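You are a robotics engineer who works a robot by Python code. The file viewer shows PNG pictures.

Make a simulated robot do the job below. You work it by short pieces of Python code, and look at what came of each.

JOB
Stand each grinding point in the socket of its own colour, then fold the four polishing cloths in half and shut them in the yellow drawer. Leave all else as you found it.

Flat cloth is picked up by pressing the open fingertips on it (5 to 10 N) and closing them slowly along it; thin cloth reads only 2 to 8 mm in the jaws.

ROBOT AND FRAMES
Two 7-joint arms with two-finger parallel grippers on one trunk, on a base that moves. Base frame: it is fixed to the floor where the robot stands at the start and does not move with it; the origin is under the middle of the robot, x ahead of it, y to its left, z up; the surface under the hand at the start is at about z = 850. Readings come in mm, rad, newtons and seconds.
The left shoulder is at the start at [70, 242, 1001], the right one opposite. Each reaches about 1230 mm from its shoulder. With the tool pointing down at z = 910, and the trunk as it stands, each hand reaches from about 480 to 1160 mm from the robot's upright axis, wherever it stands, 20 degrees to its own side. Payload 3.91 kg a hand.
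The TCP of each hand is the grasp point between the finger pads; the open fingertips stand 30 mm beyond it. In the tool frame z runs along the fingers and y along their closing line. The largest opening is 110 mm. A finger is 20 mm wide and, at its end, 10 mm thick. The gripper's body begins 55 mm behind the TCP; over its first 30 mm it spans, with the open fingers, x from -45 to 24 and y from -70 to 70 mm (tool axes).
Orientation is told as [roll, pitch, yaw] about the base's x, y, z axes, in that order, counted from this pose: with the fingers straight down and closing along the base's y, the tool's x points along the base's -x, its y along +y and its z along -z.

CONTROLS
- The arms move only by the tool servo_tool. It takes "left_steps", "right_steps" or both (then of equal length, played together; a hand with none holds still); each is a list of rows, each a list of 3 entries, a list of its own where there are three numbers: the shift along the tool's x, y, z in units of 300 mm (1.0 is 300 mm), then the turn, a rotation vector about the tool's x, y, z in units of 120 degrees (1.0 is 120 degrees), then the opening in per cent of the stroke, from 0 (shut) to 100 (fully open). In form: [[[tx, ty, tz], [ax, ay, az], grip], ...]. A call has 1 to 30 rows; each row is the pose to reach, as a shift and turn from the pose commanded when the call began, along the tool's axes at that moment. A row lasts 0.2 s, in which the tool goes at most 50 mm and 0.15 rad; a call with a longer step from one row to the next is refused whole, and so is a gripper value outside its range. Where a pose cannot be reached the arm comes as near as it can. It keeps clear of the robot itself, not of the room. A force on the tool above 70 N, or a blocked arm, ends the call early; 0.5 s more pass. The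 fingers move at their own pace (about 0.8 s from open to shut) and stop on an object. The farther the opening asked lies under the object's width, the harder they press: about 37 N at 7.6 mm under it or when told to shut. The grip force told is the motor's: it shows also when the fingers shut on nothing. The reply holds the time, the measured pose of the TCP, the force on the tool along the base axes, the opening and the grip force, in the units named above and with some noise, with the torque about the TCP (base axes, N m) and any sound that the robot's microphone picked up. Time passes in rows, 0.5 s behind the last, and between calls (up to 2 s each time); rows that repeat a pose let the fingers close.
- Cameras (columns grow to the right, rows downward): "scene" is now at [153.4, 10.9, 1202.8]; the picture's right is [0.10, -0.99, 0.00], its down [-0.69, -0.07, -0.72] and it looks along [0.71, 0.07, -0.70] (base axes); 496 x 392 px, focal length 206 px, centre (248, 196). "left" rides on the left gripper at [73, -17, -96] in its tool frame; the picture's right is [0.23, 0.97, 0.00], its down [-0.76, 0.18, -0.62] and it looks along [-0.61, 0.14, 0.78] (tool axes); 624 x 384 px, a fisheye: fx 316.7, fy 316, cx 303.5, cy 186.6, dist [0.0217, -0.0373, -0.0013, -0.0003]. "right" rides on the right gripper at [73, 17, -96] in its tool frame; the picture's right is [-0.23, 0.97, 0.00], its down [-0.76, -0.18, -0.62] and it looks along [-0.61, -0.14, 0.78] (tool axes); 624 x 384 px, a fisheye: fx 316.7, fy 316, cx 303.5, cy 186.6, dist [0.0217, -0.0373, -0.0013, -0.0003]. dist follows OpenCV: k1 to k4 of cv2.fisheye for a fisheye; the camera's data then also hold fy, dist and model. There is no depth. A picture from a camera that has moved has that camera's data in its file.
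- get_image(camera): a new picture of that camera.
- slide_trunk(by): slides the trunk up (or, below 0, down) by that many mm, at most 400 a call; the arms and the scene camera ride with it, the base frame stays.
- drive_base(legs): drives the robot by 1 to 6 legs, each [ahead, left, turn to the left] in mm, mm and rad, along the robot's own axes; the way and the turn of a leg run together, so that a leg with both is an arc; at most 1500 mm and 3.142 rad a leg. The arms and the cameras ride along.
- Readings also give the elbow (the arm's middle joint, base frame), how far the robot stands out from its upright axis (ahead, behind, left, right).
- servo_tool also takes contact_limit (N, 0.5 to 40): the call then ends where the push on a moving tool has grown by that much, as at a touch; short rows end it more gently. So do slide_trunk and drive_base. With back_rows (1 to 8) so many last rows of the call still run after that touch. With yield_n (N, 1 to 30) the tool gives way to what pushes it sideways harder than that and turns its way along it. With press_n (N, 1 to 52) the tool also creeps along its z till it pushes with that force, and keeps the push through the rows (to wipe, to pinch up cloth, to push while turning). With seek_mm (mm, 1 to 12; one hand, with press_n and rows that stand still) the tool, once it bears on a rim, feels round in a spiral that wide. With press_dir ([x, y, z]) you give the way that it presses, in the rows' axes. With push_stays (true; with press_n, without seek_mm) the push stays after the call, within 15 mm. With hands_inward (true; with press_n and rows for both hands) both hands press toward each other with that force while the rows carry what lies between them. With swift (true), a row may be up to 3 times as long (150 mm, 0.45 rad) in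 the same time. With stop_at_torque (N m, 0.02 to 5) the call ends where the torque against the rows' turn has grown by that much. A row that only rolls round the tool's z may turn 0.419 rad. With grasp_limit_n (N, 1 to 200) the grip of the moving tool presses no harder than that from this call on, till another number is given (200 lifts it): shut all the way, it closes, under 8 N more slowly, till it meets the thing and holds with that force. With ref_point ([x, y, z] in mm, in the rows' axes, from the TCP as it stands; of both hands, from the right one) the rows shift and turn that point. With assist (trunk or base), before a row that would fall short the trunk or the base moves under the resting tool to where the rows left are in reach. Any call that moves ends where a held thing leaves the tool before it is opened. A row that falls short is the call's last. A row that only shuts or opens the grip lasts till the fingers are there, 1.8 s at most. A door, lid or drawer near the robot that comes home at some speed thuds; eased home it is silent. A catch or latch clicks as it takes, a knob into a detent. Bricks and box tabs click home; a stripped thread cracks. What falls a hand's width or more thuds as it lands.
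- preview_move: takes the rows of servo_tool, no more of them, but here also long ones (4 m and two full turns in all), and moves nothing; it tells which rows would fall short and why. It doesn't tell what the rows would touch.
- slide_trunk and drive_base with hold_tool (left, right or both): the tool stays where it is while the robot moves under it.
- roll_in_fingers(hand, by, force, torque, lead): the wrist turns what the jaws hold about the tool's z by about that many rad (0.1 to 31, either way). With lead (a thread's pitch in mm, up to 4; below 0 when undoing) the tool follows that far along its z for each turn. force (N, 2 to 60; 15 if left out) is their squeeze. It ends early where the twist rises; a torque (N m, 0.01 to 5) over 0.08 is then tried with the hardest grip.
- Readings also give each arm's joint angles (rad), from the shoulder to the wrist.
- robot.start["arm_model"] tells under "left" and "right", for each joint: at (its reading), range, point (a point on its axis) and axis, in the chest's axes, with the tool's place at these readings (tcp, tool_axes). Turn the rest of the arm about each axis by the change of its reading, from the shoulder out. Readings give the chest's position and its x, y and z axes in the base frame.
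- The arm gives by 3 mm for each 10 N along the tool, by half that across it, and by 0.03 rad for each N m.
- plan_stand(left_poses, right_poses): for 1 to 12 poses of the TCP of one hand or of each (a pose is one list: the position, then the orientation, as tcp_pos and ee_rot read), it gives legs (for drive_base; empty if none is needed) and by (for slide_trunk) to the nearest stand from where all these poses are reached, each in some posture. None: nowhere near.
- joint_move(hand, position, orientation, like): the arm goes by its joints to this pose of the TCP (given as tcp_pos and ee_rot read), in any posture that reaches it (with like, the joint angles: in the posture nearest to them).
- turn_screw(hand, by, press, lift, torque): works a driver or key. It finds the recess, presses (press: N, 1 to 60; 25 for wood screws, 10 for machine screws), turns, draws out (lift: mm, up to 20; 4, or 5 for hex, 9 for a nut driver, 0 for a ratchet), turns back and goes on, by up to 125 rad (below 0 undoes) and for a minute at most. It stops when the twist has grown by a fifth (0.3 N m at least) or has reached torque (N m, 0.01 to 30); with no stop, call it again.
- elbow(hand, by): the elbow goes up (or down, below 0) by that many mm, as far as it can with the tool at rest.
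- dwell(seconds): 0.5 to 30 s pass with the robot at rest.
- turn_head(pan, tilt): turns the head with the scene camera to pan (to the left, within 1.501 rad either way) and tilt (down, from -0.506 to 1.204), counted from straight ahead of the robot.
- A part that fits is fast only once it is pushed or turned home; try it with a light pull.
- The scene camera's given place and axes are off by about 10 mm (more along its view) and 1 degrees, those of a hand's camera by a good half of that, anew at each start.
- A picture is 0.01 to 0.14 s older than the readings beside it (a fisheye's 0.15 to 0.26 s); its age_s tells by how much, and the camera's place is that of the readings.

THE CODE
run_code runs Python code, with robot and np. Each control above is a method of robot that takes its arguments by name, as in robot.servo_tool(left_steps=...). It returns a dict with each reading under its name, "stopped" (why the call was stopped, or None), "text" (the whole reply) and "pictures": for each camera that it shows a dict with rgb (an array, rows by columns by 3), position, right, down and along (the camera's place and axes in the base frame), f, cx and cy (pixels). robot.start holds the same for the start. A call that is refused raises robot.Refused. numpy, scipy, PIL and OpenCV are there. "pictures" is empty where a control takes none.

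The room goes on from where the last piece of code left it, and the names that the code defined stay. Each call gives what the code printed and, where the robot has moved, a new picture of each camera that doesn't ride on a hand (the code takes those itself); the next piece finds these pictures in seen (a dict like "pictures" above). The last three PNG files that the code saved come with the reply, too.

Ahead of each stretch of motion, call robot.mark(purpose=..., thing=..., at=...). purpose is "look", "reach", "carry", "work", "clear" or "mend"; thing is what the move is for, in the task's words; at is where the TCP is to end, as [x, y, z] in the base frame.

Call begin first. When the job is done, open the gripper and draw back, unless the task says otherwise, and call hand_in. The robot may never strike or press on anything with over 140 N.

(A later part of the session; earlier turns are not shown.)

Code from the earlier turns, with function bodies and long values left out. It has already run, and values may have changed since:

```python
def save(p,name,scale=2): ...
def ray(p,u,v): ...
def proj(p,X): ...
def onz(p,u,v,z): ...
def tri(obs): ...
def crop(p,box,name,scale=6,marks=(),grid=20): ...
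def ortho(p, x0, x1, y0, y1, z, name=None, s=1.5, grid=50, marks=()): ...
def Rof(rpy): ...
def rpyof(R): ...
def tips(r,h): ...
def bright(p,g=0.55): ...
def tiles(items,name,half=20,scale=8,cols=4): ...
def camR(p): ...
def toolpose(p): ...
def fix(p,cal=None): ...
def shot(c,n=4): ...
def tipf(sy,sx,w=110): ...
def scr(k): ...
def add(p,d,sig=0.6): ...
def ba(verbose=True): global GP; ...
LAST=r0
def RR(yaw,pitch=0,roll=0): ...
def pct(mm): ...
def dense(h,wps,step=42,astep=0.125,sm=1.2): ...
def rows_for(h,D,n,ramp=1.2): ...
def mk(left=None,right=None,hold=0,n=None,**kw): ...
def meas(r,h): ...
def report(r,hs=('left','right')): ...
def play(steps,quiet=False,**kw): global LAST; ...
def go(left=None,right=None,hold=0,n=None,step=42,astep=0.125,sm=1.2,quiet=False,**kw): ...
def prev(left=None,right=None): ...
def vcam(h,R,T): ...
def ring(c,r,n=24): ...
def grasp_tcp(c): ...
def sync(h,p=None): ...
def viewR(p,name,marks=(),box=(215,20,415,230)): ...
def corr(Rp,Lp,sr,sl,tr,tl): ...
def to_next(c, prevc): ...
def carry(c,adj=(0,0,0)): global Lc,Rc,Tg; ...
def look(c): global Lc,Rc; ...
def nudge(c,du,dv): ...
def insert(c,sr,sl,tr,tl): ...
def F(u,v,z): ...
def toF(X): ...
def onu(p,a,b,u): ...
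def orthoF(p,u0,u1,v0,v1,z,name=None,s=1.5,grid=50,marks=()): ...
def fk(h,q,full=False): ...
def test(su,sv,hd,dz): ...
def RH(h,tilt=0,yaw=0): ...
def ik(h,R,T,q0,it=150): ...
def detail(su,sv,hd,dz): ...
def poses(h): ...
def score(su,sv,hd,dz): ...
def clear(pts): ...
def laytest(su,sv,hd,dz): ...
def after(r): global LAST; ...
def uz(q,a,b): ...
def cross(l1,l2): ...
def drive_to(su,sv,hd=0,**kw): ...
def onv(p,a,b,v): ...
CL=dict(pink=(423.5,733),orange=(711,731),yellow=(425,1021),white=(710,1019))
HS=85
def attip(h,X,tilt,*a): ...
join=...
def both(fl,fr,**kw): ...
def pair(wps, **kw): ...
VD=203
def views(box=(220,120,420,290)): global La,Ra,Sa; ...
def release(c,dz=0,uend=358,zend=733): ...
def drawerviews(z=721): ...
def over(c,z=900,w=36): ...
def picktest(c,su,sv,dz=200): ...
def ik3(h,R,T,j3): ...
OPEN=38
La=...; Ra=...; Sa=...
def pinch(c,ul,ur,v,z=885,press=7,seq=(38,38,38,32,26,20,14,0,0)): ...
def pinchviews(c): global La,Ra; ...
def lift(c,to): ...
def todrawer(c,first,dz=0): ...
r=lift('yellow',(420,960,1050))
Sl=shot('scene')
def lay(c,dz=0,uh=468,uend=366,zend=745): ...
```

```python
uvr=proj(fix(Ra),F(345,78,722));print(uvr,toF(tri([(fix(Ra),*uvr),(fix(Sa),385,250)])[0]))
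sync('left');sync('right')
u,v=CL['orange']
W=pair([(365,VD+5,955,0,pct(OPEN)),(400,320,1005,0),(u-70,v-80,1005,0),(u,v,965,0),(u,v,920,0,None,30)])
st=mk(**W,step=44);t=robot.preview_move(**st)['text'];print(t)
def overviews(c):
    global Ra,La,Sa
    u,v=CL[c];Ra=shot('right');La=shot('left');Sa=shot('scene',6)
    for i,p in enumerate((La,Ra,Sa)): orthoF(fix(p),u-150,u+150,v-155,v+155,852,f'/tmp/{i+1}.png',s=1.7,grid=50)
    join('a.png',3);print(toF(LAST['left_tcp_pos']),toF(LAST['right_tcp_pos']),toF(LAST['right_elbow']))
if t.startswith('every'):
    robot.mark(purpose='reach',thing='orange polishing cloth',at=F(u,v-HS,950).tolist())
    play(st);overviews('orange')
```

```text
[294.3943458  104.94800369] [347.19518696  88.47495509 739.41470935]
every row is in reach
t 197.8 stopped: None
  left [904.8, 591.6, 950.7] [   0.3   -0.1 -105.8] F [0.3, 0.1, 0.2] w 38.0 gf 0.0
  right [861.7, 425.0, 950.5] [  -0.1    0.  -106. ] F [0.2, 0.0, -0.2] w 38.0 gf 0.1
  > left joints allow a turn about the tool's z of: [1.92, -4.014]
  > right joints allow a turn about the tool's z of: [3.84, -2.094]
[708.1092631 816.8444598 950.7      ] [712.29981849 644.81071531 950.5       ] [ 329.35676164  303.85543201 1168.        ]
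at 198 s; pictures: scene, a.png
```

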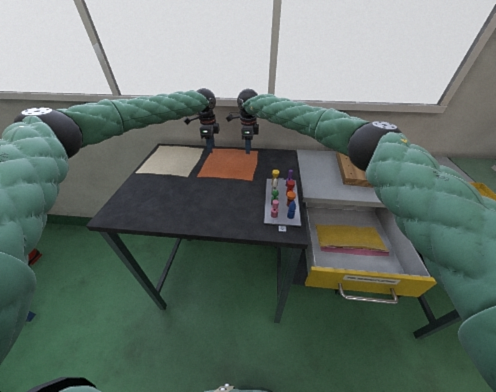

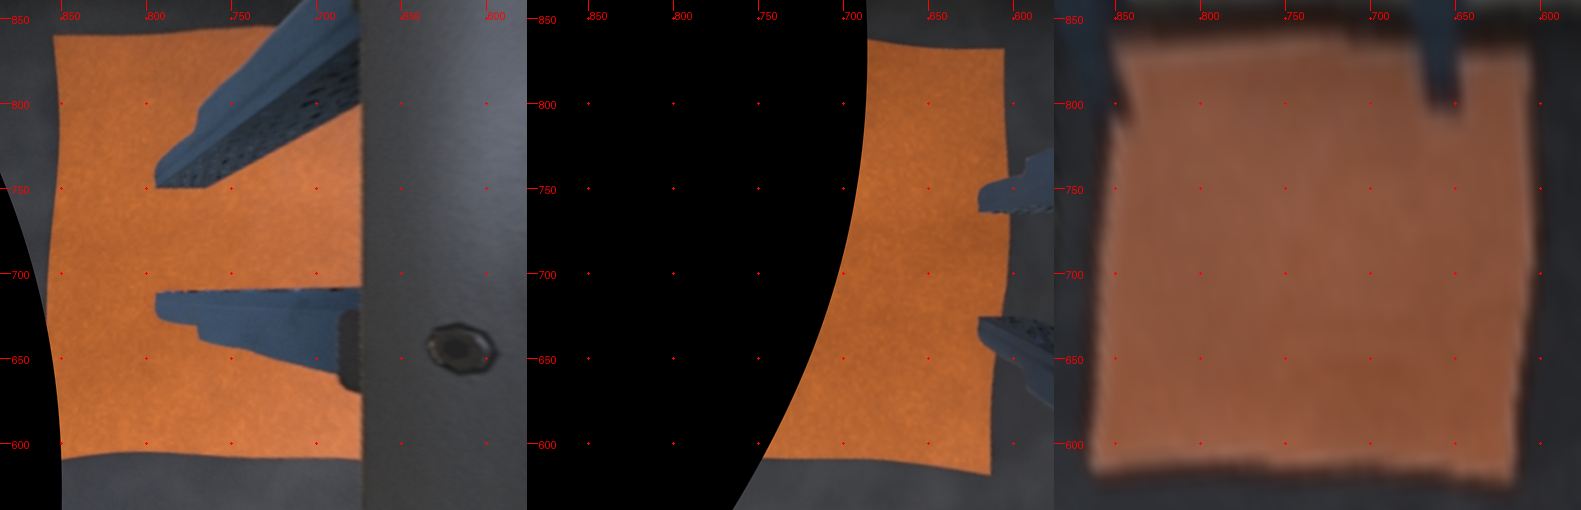

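```python
CL['orange']=(713,729)
r=pinch('orange',716.5,710,729);pinchviews('orange')
```

```text
t 199.4 stopped: None
  left [911.9, 586.1, 885.1] [  -0.4    0.2 -105.8] F [0.3, 0.1, 0.5] w 38.0 gf 0.0
  right [859.6, 425.3, 884.6] [  -0.1    0.  -106. ] F [0.2, -0.2, -0.1] w 38.0 gf 0.0
  > left joints allow a turn about the tool's z of: [1.92, -4.014]
  > right joints allow a turn about the tool's z of: [3.84, -2.094]
t 202.8 stopped: None
  left [912.5, 586.4, 882.2] [   0.1    0.1 -105.9] F [1.4, 0.4, 6.7] w 2.0 gf 36.9
  right [859.3, 425.2, 881.3] [  -0.1    0.  -106.1] F [-2.8, 0.5, 6.5] w 2.0 gf 37.2
  > left joints allow a turn about the tool's z of: [1.92, -4.014]
  > right joints allow a turn about the tool's z of: [3.84, -2.094]
at 203 s; pictures: scene, a.png, b.png
```

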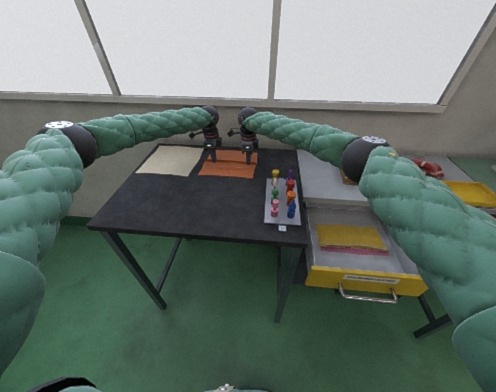

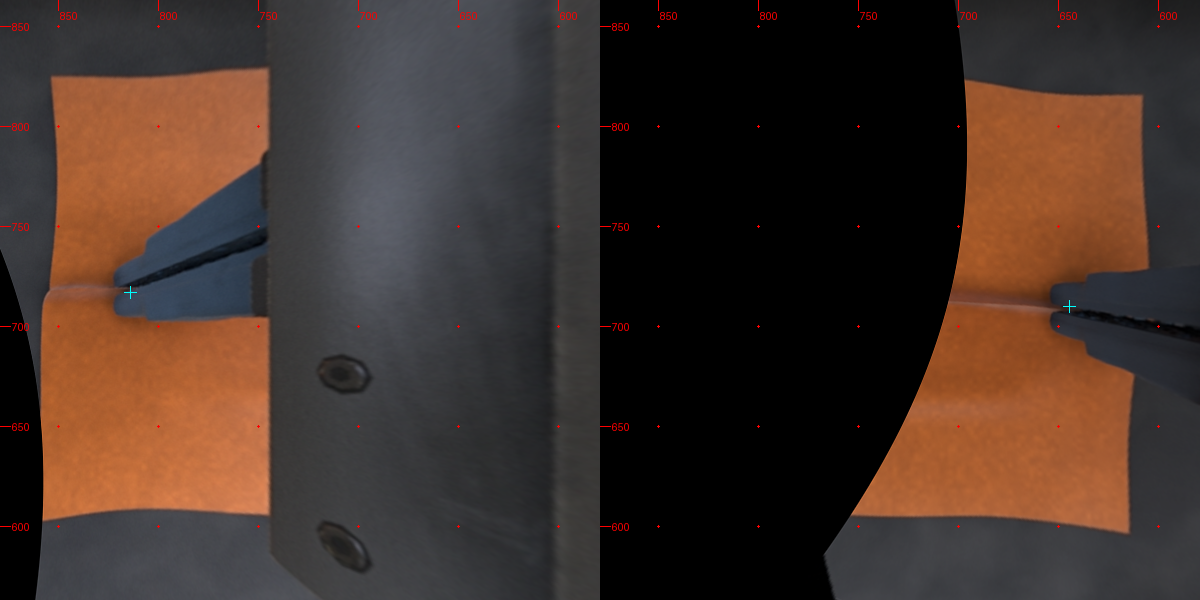

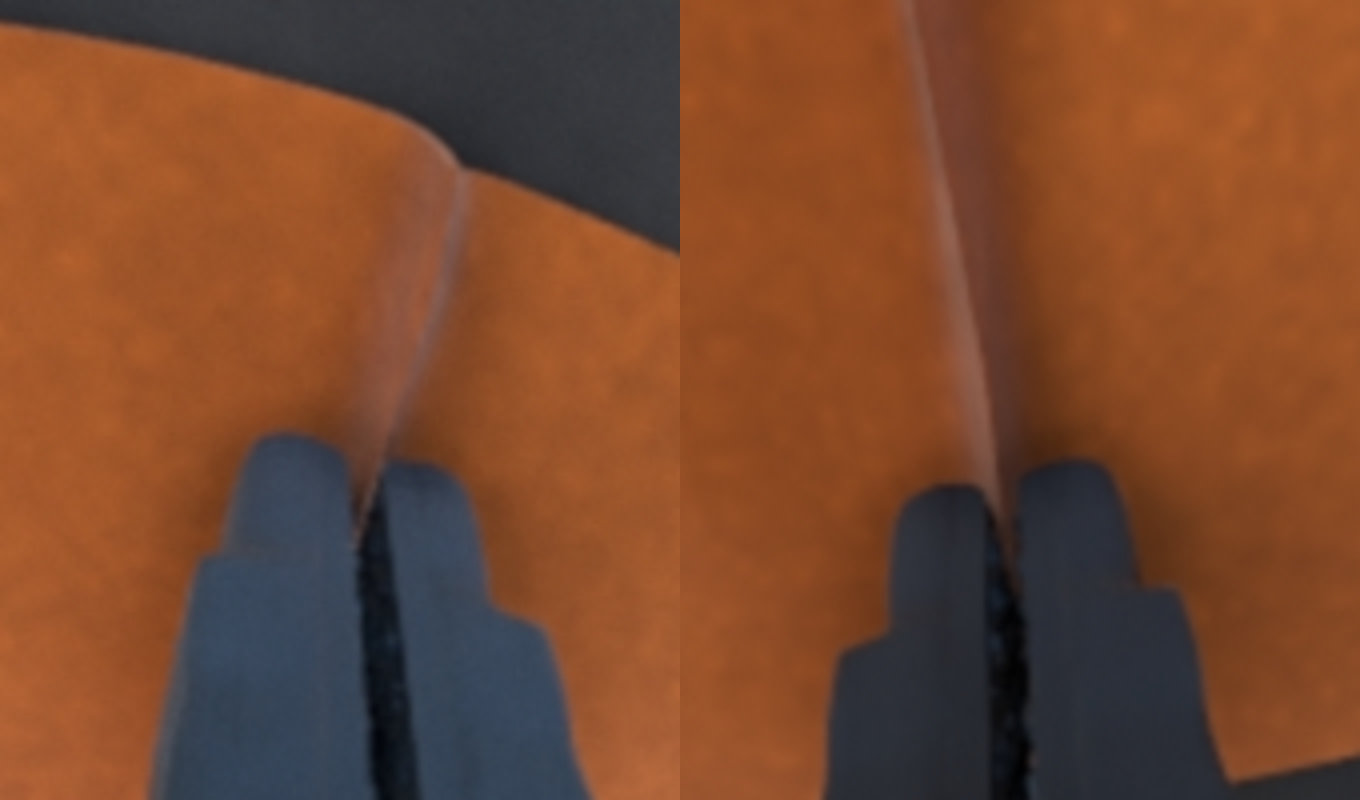

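```python
def todrawer(c,first,dz=0):
    W=pair(first+[(445,320,1090,0),(445,VD,1035,0),(462,VD,882+dz,0,None,30)])
    st=mk(**W,step=42);t=robot.preview_move(**st)['text'];print(len(st['left_steps']),t)
    if t.startswith('every'):
        robot.mark(purpose='carry',thing=c+' polishing cloth',at=F(462,VD-HS,912+dz).tolist())
        play(st);print(toF(LAST['left_elbow']),toF(LAST['right_elbow']),LAST['left_joint angles'])
r=lift('orange',(680,715,1065))
if not r['stopped'] and min(r['left_gripper_width'],r['right_gripper_width'])>1:
    todrawer('orange',[(625,645,1090,0)],5);views((240,130,440,310))
```

```text
t 205.8 stopped: None
  left [873.7, 584.1, 1092.0] [  -0.4   -0.1 -105.9] F [-0.3, -1.0, 0.2] w 2.0 gf 36.9
  right [826.1, 420.1, 1092.3] [   0.     0.  -105.6] F [0.7, 1.1, -0.1] w 2.0 gf 36.9
  > left joints allow a turn about the tool's z of: [1.92, -3.84]
  > right joints allow a turn about the tool's z of: [3.665, -2.269]
21 every row is in reach
t 211.4 stopped: None
  left [525.3, 149.6, 914.3] [   0.     0.1 -105.8] F [0.1, -0.1, 0.2] w 2.0 gf 37.3
  right [478.4, -13.4, 912.5] [   0.     0.  -105.6] F [0.1, 0.4, -0.1] w 2.0 gf 36.6
  > left joints allow a turn about the tool's z of: [2.793, -3.142]
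  > right joints allow a turn about the tool's z of: [3.84, -2.094]
[ 332.337184    771.56593764 1193.        ] [  47.39494483 -166.38124655 1161.        ] [1.559, 0.033, -1.73, 1.428, 1.573, -1.407, -0.169]
at 212 s; pictures: scene, a.png, b.png, c.png
```

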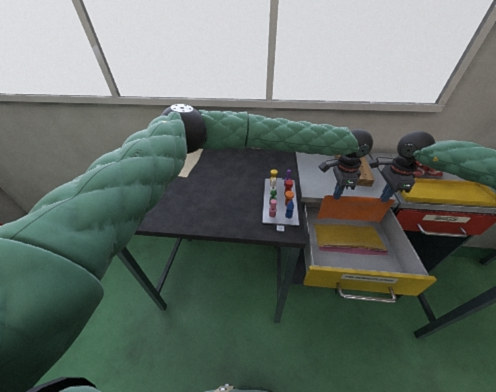

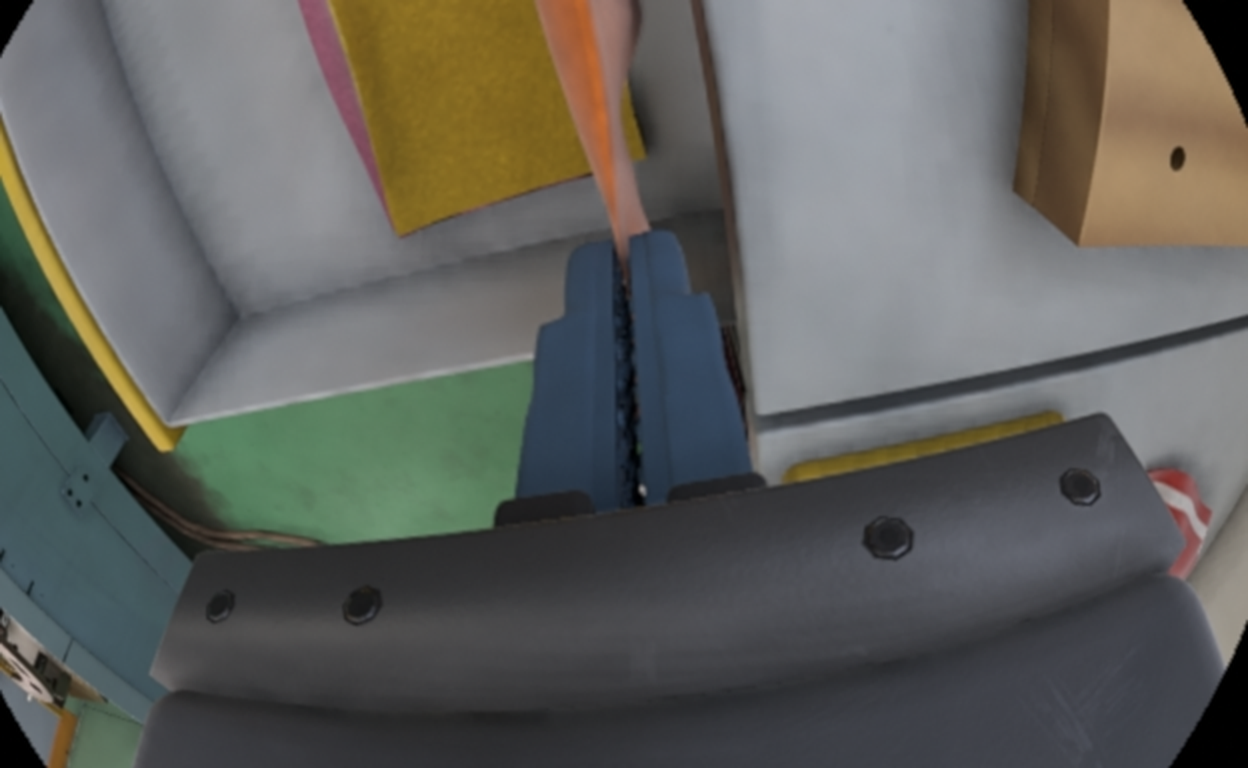

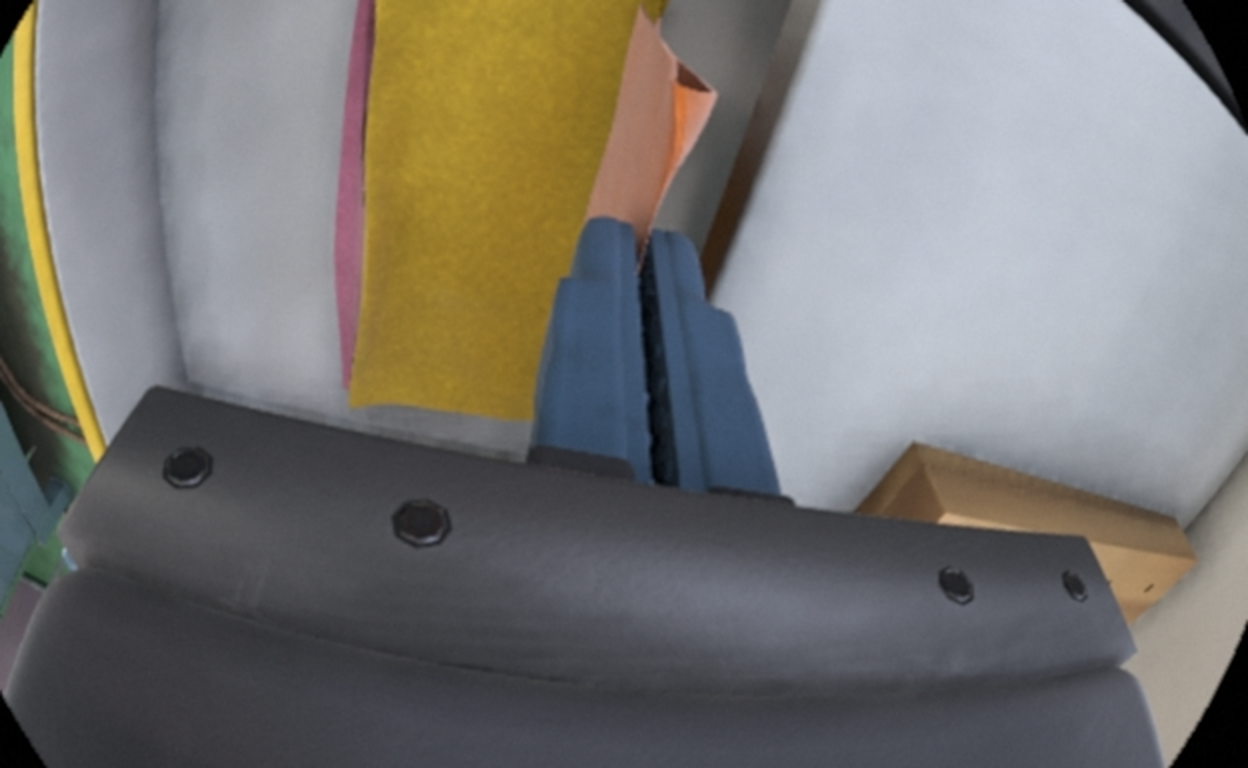

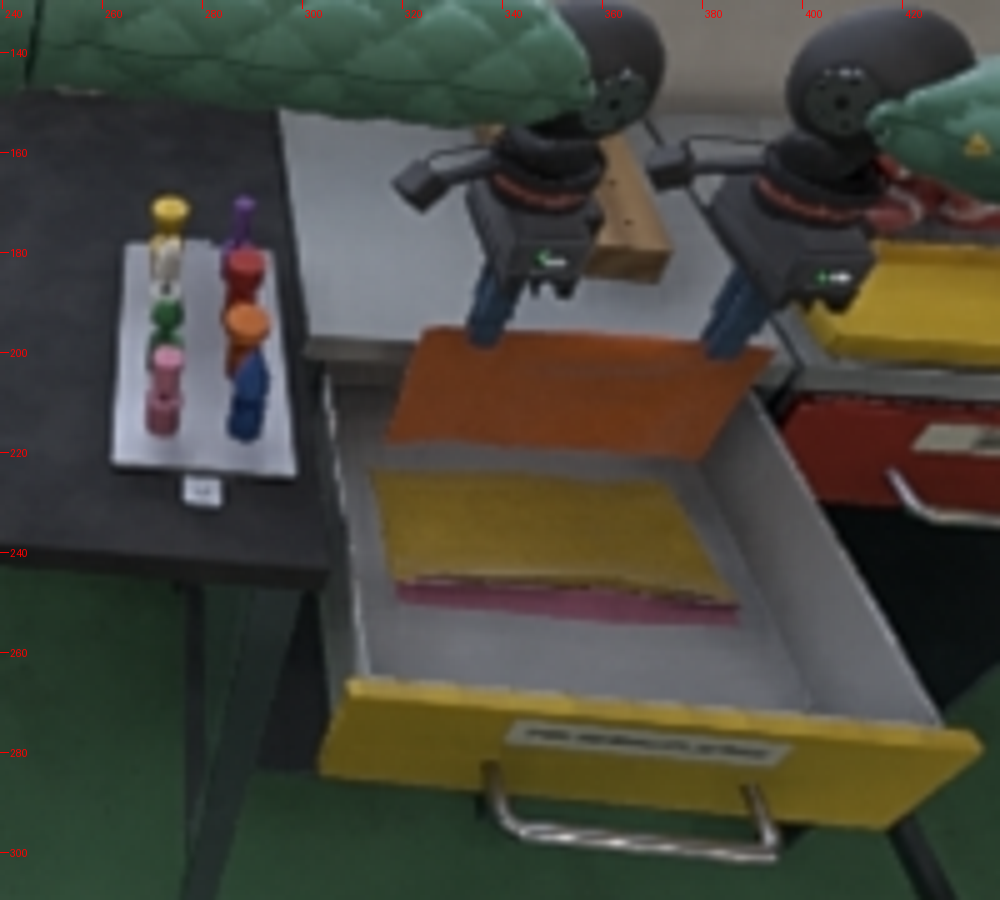

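```python
if lay('orange',5,468,365,752):
    Lm=shot('left');release('orange',0,365,752)
views((240,130,440,310));drawerviews(728);crop(Lm,(230,0,500,240),'b.png',4);crop(Sa,(295,200,420,280),'c.png',9)
```

```text
every row is in reach
t 215.9 stopped: None
  left [418.8, 180.3, 780.6] [  23.8   -0.1 -105.7] F [-0.5, 0.9, -0.4] w 2.0 gf 36.7
  right [372.2, 17.2, 779.1] [  23.9    0.3 -106. ] F [0.5, 0.2, 0.1] w 2.0 gf 37.1
  > left joints allow a turn about the tool's z of: [3.491, -3.665]
  > right joints allow a turn about the tool's z of: [3.665, -2.443]
[ 328.61277815  751.7889611  1153.        ] [ -64.34007474 -208.50363254 1134.        ]
t 218.6 stopped: None
  left [423.4, 177.8, 891.4] [   3.2    0.  -105.8] F [-0.1, 0.5, -0.4] w 20.0 gf 0.0
  right [376.7, 15.7, 890.2] [   3.1    0.1 -106. ] F [-0.4, 0.0, -0.2] w 20.0 gf 0.0
  > left joints allow a turn about the tool's z of: [2.967, -2.967]
  > right joints allow a turn about the tool's z of: [3.665, -2.094]
at 219 s; pictures: scene, a.png, b.png, c.png
```

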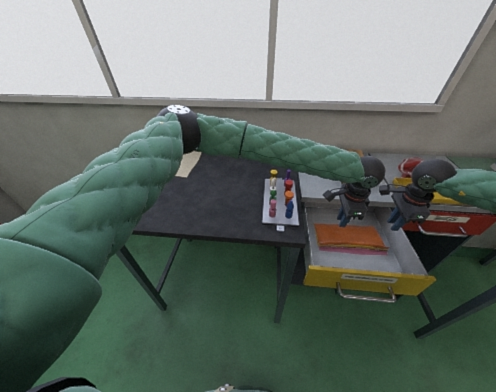

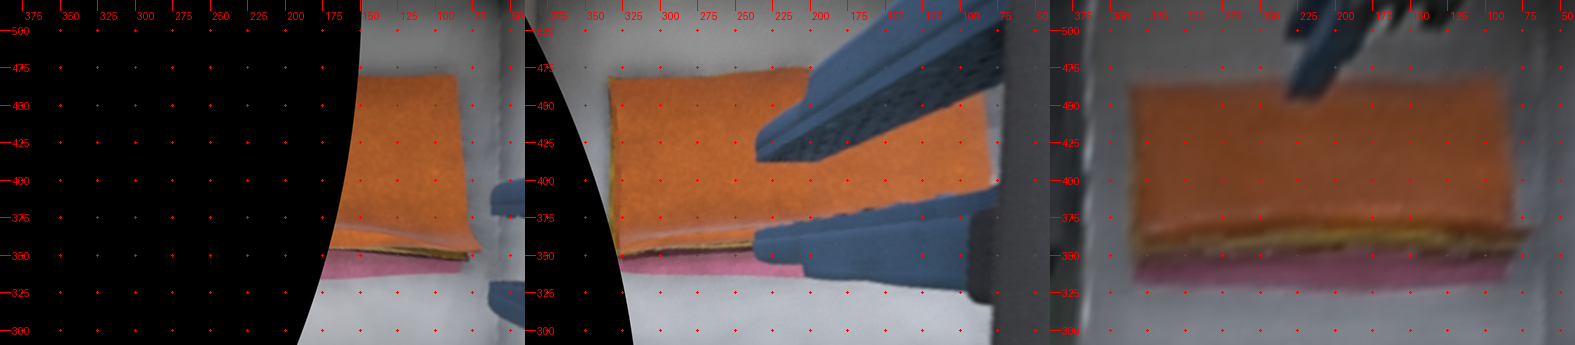

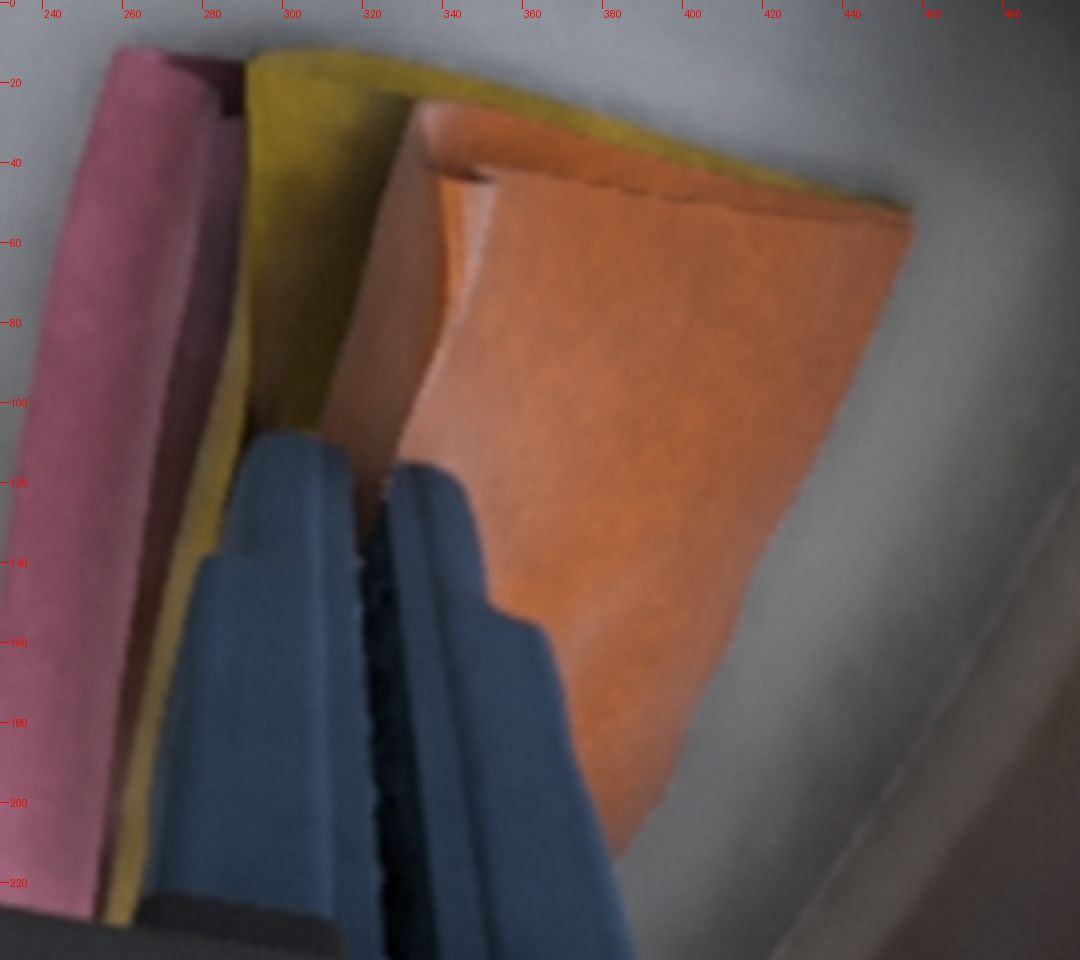

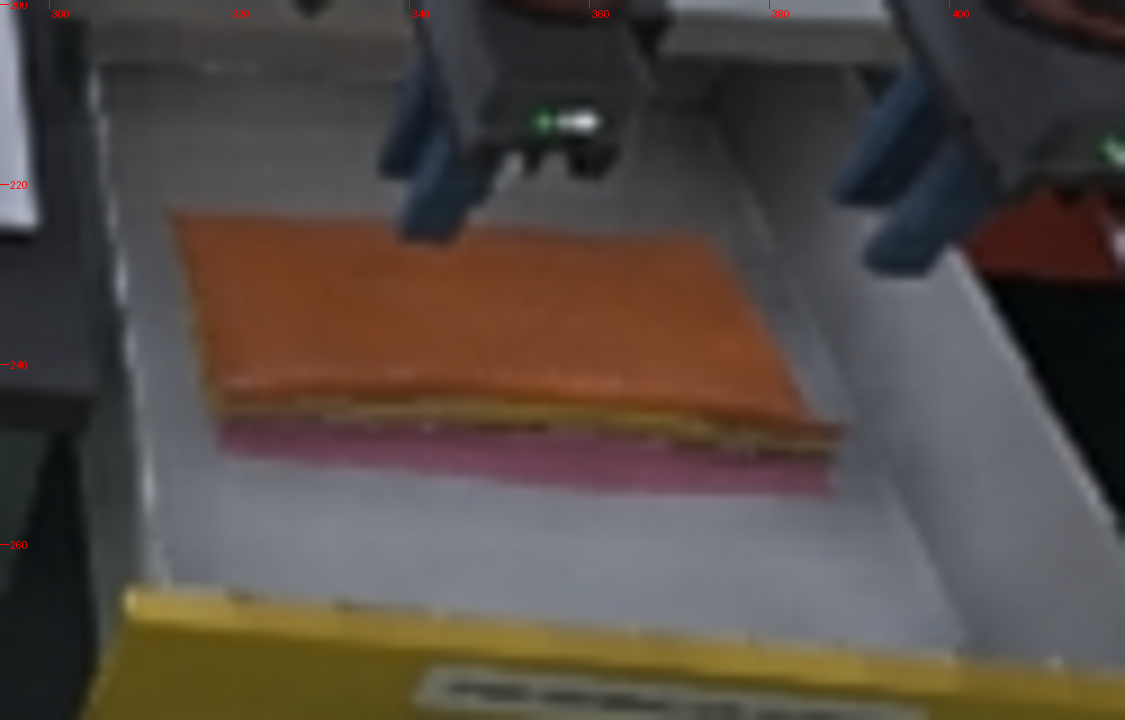

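```python
uvr=proj(fix(Ra),F(352,70,728));print('fold corner',toF(tri([(fix(Ra),*uvr),(fix(Sa),388.7,247)])[0]))
sync('left');sync('right')
u,v=CL['white'];du,dv=80,200
W=pair([(365,VD+5,955,0,pct(OPEN)),(395,320,1005,0),(u-du-35,v-dv-75,1005,0),(u-du,v-dv,965,0)])
st=mk(**W,step=44);t=robot.preview_move(**st)['text'];print(t)
if t.startswith('every'):
    robot.mark(purpose='reach',thing='white polishing cloth',at=F(u,v-HS,995).tolist())
    play(st);drive_to(-200,750);overviews('white')
```

```text
fold corner [353.22402112  79.92989566 746.7780507 ]
every row is in reach
t 223.8 stopped: None
  left [853.5, 697.8, 993.4] [  -0.2    0.1 -105.9] F [0.2, 0.1, 0.5] w 38.0 gf 0.0
  right [807.6, 533.2, 994.1] [   0.1   -0.1 -106. ] F [0.4, 0.0, 0.1] w 38.0 gf 0.0
  > left joints allow a turn about the tool's z of: [1.92, -4.014]
  > right joints allow a turn about the tool's z of: [3.491, -2.443]
leg [ 79.617 201.515   0.007]
t 226.3 stopped: None
  left [986.3, 882.4, 991.4] [  -0.3   -0.1 -105.4] F [0.0, 0.5, 0.0] w 38.0 gf 0.0
  right [941.7, 717.4, 992.6] [   0.    -0.2 -105.5] F [0.3, 0.0, 0.0] w 38.0 gf 0.0
[14.0, 783.6, -0.277] [-201.  757.    0.] [-653.0, 287.0] [970.0, 270.0, 700.0, 310.0]
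[ 706.82383903 1118.84650894  991.4       ] [709.13344771 947.94061171 992.6       ] [ 410.57849734  529.74927798 1182.        ]
at 226 s; pictures: scene, a.png
```

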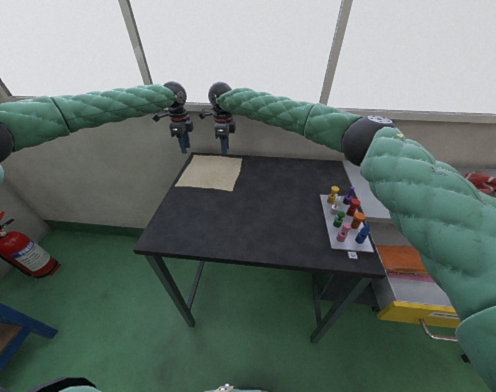

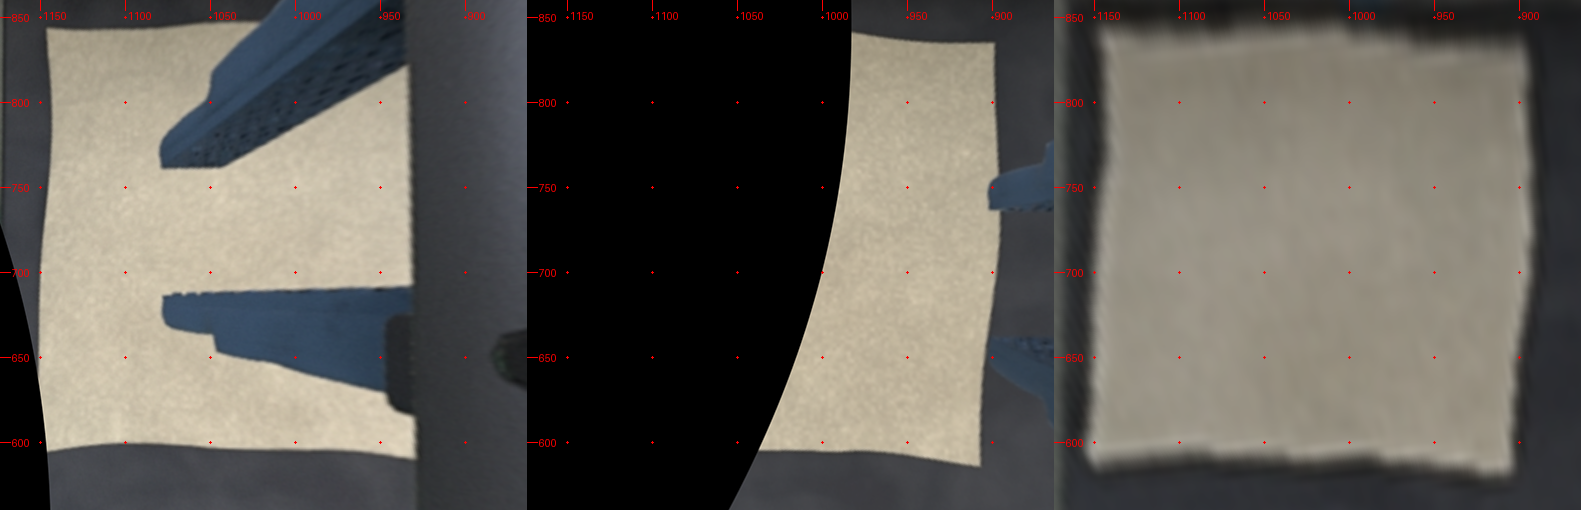

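```python
CL['white']=(716,1021)
r=pinch('white',720,712.5,1021,z=887);pinchviews('white')
```

```text
t 227.9 stopped: None
  left [993.8, 865.0, 888.3] [   0.1    0.  -105.9] F [0.1, 0.1, 0.3] w 38.0 gf 0.1
  right [939.7, 703.0, 888.1] [  -0.1   -0.2 -106.1] F [0.3, 0.1, 0.1] w 38.0 gf 0.0
  > left joints allow a turn about the tool's z of: [1.92, -4.014]
  > right joints allow a turn about the tool's z of: [3.665, -2.269]
t 230.4 stopped: None
  left [994.5, 865.0, 882.2] [   0.1   -0.1 -105.9] F [0.6, 0.8, 6.4] w 2.0 gf 37.3
  right [940.2, 703.1, 881.3] [   0.1    0.2 -106.2] F [1.6, 0.1, 8.7] w 2.0 gf 37.0
  > left joints allow a turn about the tool's z of: [1.92, -4.014]
  > right joints allow a turn about the tool's z of: [3.665, -2.269]
at 230 s; pictures: scene, a.png, b.png
```

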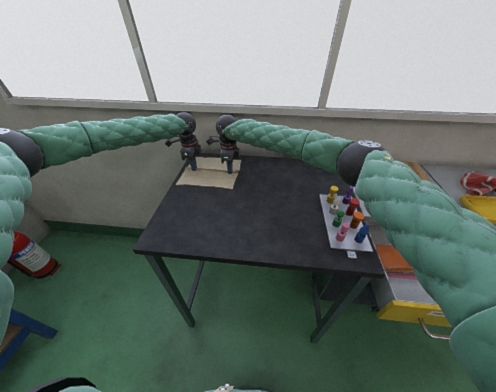

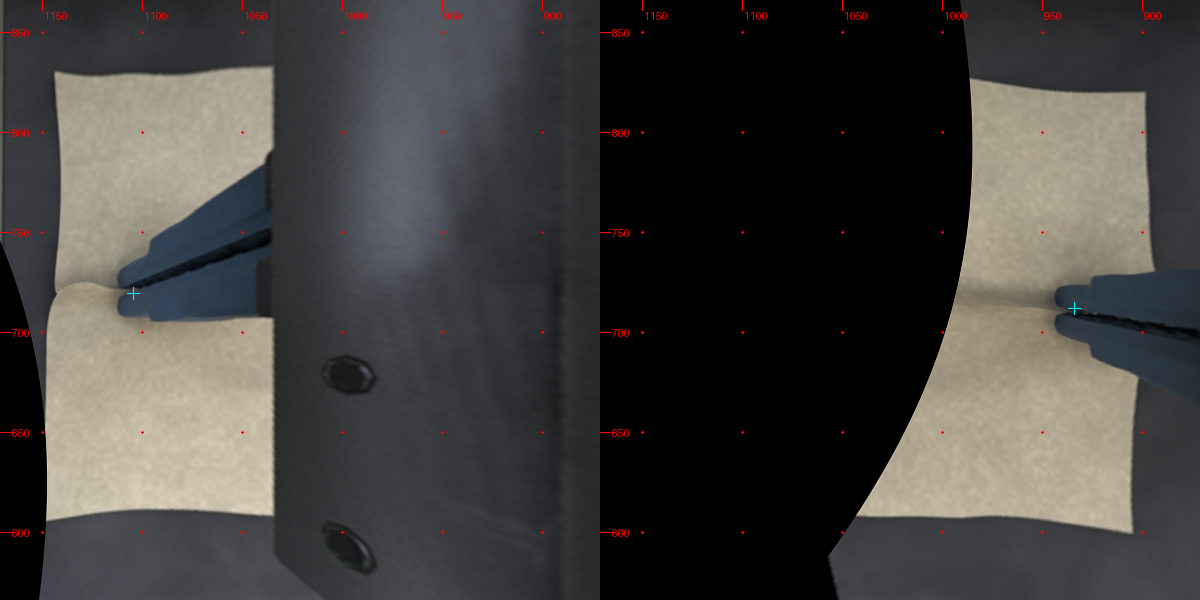

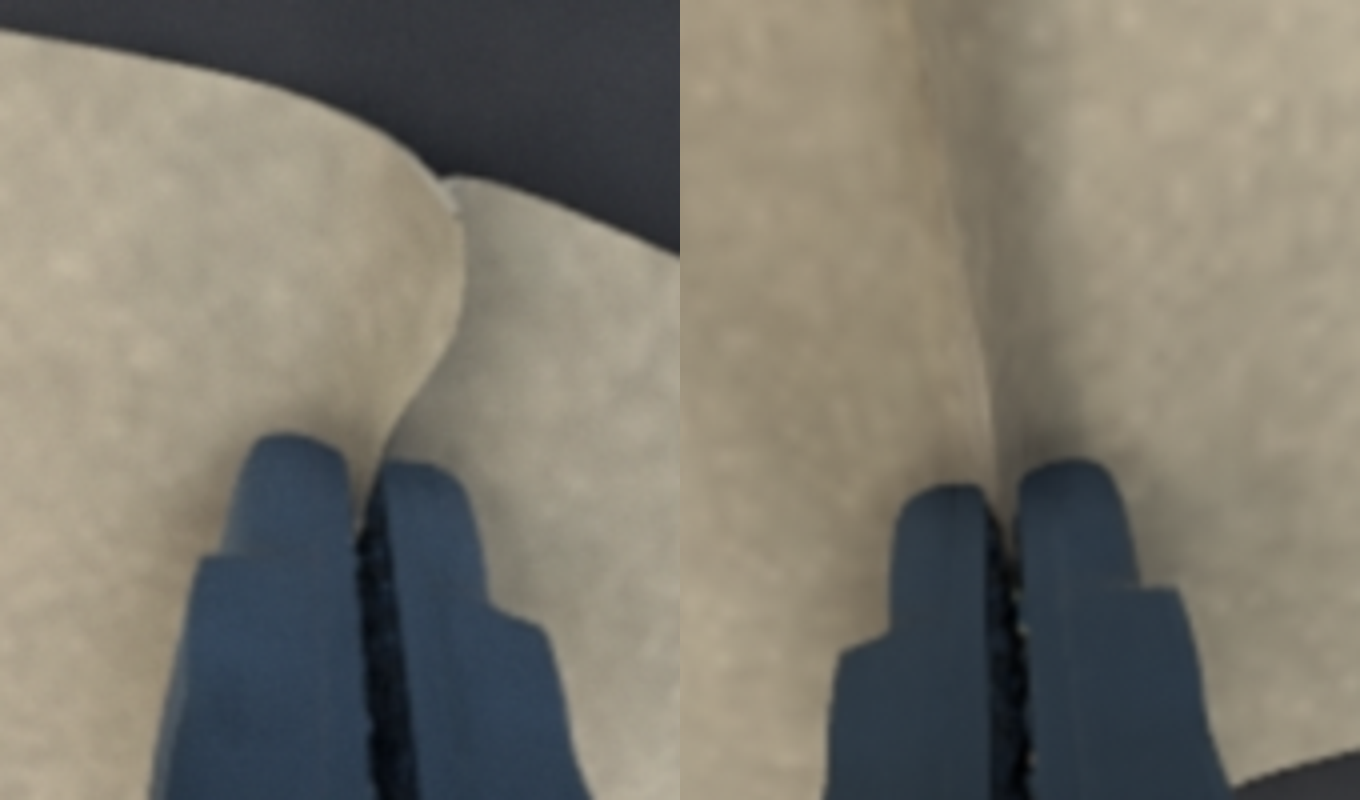

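```python
r=lift('white',(690,1005,1085))
if not r['stopped'] and min(r['left_gripper_width'],r['right_gripper_width'])>1:
    robot.mark(purpose='carry',thing='white polishing cloth',at=F(462,VD-HS,920).tolist())
    drive_to(-300,500)
    if not LAST['stopped']:
        todrawer('white',[(540,620,1090,0)],10);views((240,130,440,310))
```

```text
t 232.6 stopped: None
  left [962.0, 858.8, 1113.1] [   0.     0.3 -105.8] F [0.1, 0.2, 0.4] w 2.0 gf 36.7
  right [915.4, 695.8, 1112.0] [  -0.1    0.1 -105.7] F [0.2, 0.0, 0.0] w 2.0 gf 37.3
  > left joints allow a turn about the tool's z of: [1.92, -3.84]
  > right joints allow a turn about the tool's z of: [3.491, -2.443]
leg [ -98.663 -257.376   -0.001]
t 235.1 stopped: None
  left [797.3, 643.0, 1114.0] [   0.     0.4 -105.8] F [0.2, -0.1, 0.0] w 2.0 gf 37.1
  right [750.9, 480.5, 1113.0] [   0.1   -0.1 -105.6] F [0.4, -0.2, -0.1] w 2.0 gf 37.3
[-150.4, 569.2, -0.271] [-301.  506.    0.] [-653.0, 287.0] [950.0, 270.0, 700.0, 340.0]
20 every row is in reach
t 240.1 stopped: None
  left [523.1, 150.4, 921.3] [   0.1    0.  -105.8] F [0.0, -0.1, 0.3] w 2.0 gf 37.0
  right [476.7, -13.5, 920.8] [   0.     0.1 -106. ] F [0.4, 0.2, -0.1] w 2.0 gf 37.3
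  > left joints allow a turn about the tool's z of: [2.618, -3.142]
  > right joints allow a turn about the tool's z of: [3.84, -2.094]
[ 310.90491597  766.50057614 1201.        ] [  62.07195134 -192.35403    1153.        ] [1.569, 0.099, -1.735, 1.466, 1.576, -1.4, -0.206]
at 241 s; pictures: scene, a.png, b.png, c.png
```

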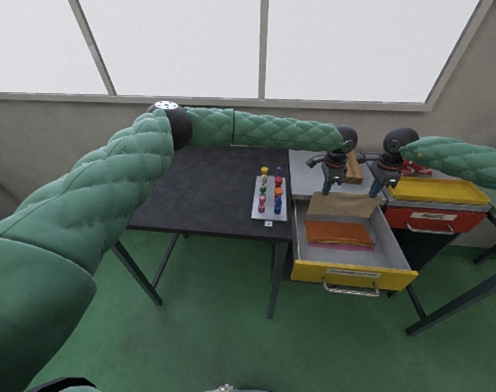

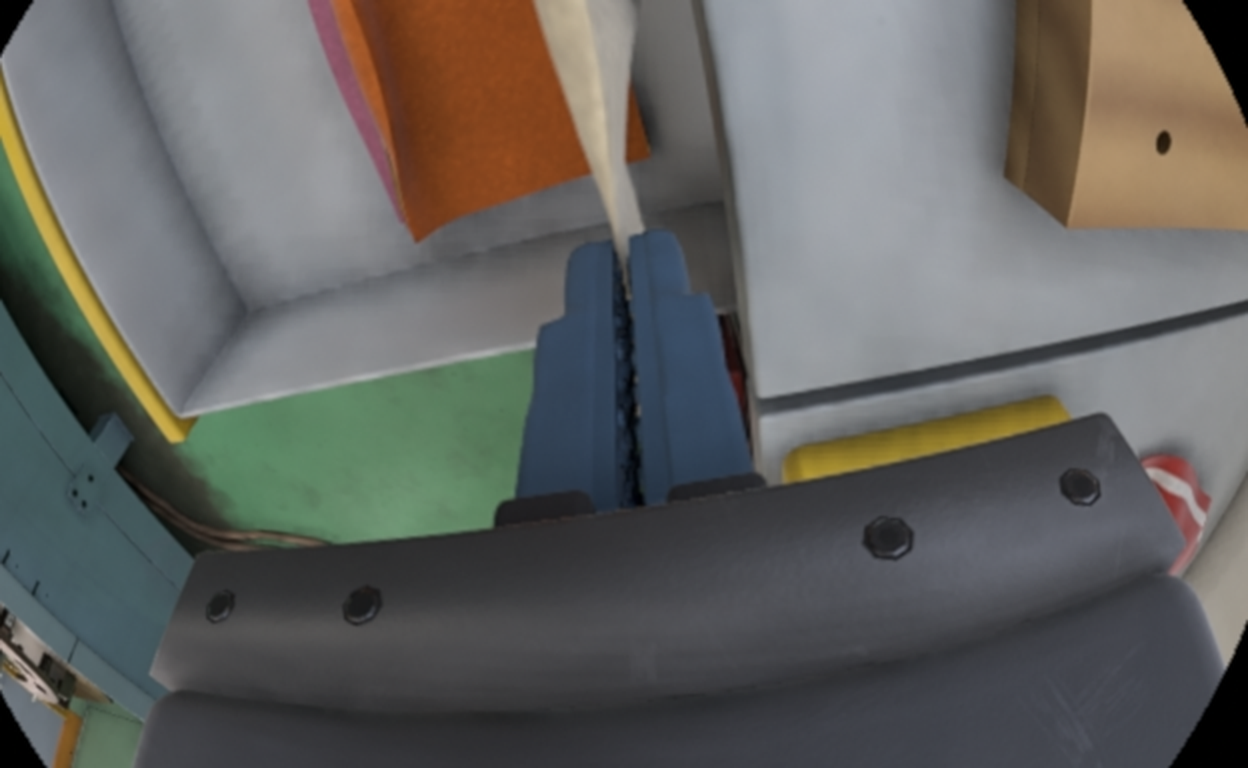

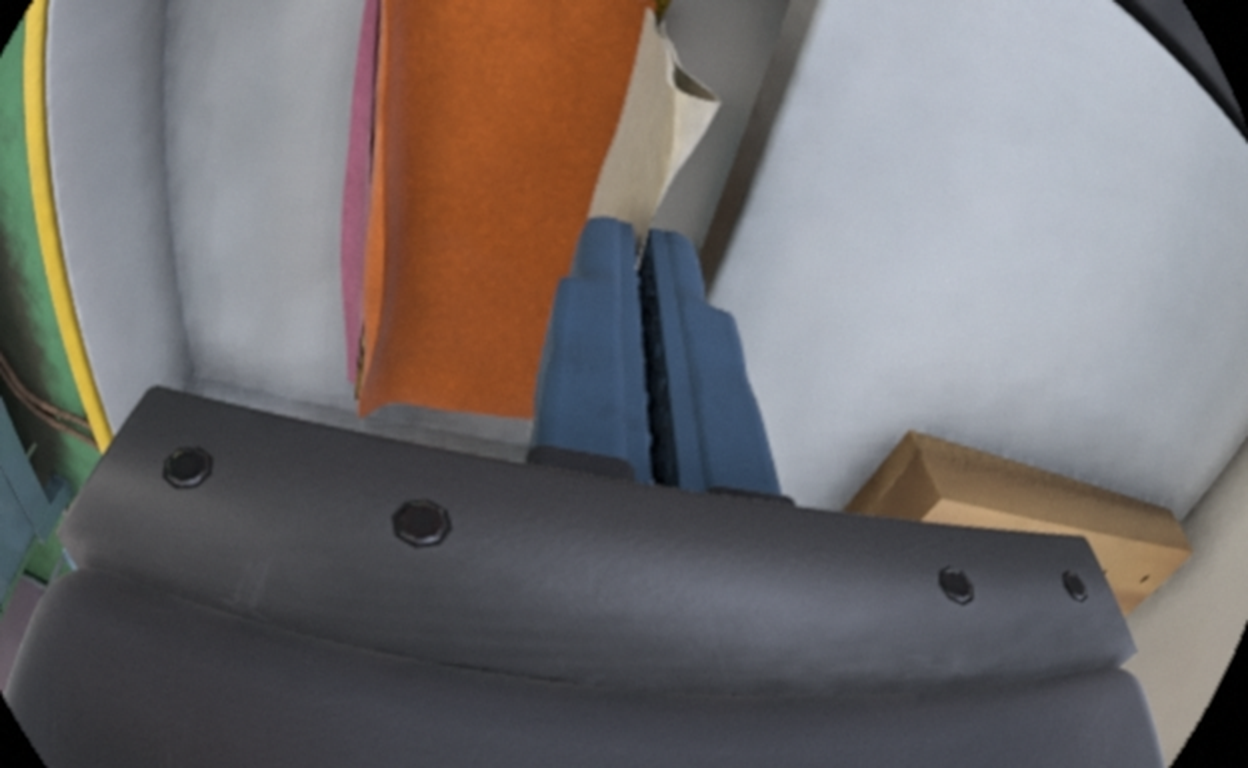

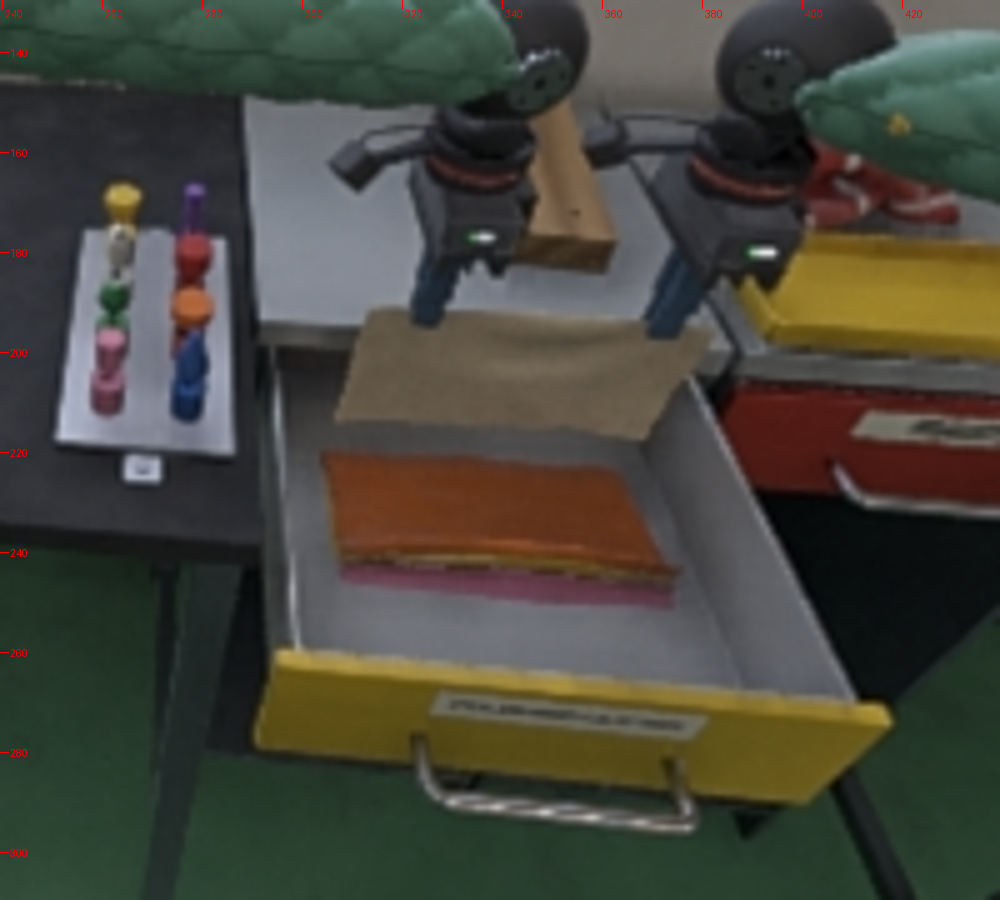

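```python
if lay('white',10,468,363,762):
    Lm=shot('left');release('white',0,363,762)
views((240,130,440,310));drawerviews(735);crop(Lm,(230,0,500,240),'b.png',4);crop(Sa,(285,195,410,275),'c.png',9)
```

```text
every row is in reach
t 244.7 stopped: None
  left [416.7, 180.5, 789.2] [  24.     0.2 -105.8] F [-0.4, 0.6, -0.2] w 2.0 gf 36.6
  right [370.0, 16.6, 789.8] [  23.7    0.2 -105.8] F [0.6, 0.3, 0.3] w 2.0 gf 36.8
  > left joints allow a turn about the tool's z of: [3.491, -3.665]
  > right joints allow a turn about the tool's z of: [3.665, -2.618]
[ 309.10976083  754.55162564 1155.        ] [ -46.75621647 -241.03082007 1118.        ]
t 247.5 stopped: None
  left [422.0, 178.8, 890.3] [   2.9    0.2 -105.9] F [-0.2, 0.4, 0.0] w 20.0 gf 0.0
  right [374.9, 15.8, 889.8] [   3.     0.  -105.7] F [0.5, -0.3, -0.2] w 20.0 gf 0.1
  > left joints allow a turn about the tool's z of: [2.967, -2.967]
  > right joints allow a turn about the tool's z of: [3.665, -2.269]
at 248 s; pictures: scene, a.png, b.png, c.png
```

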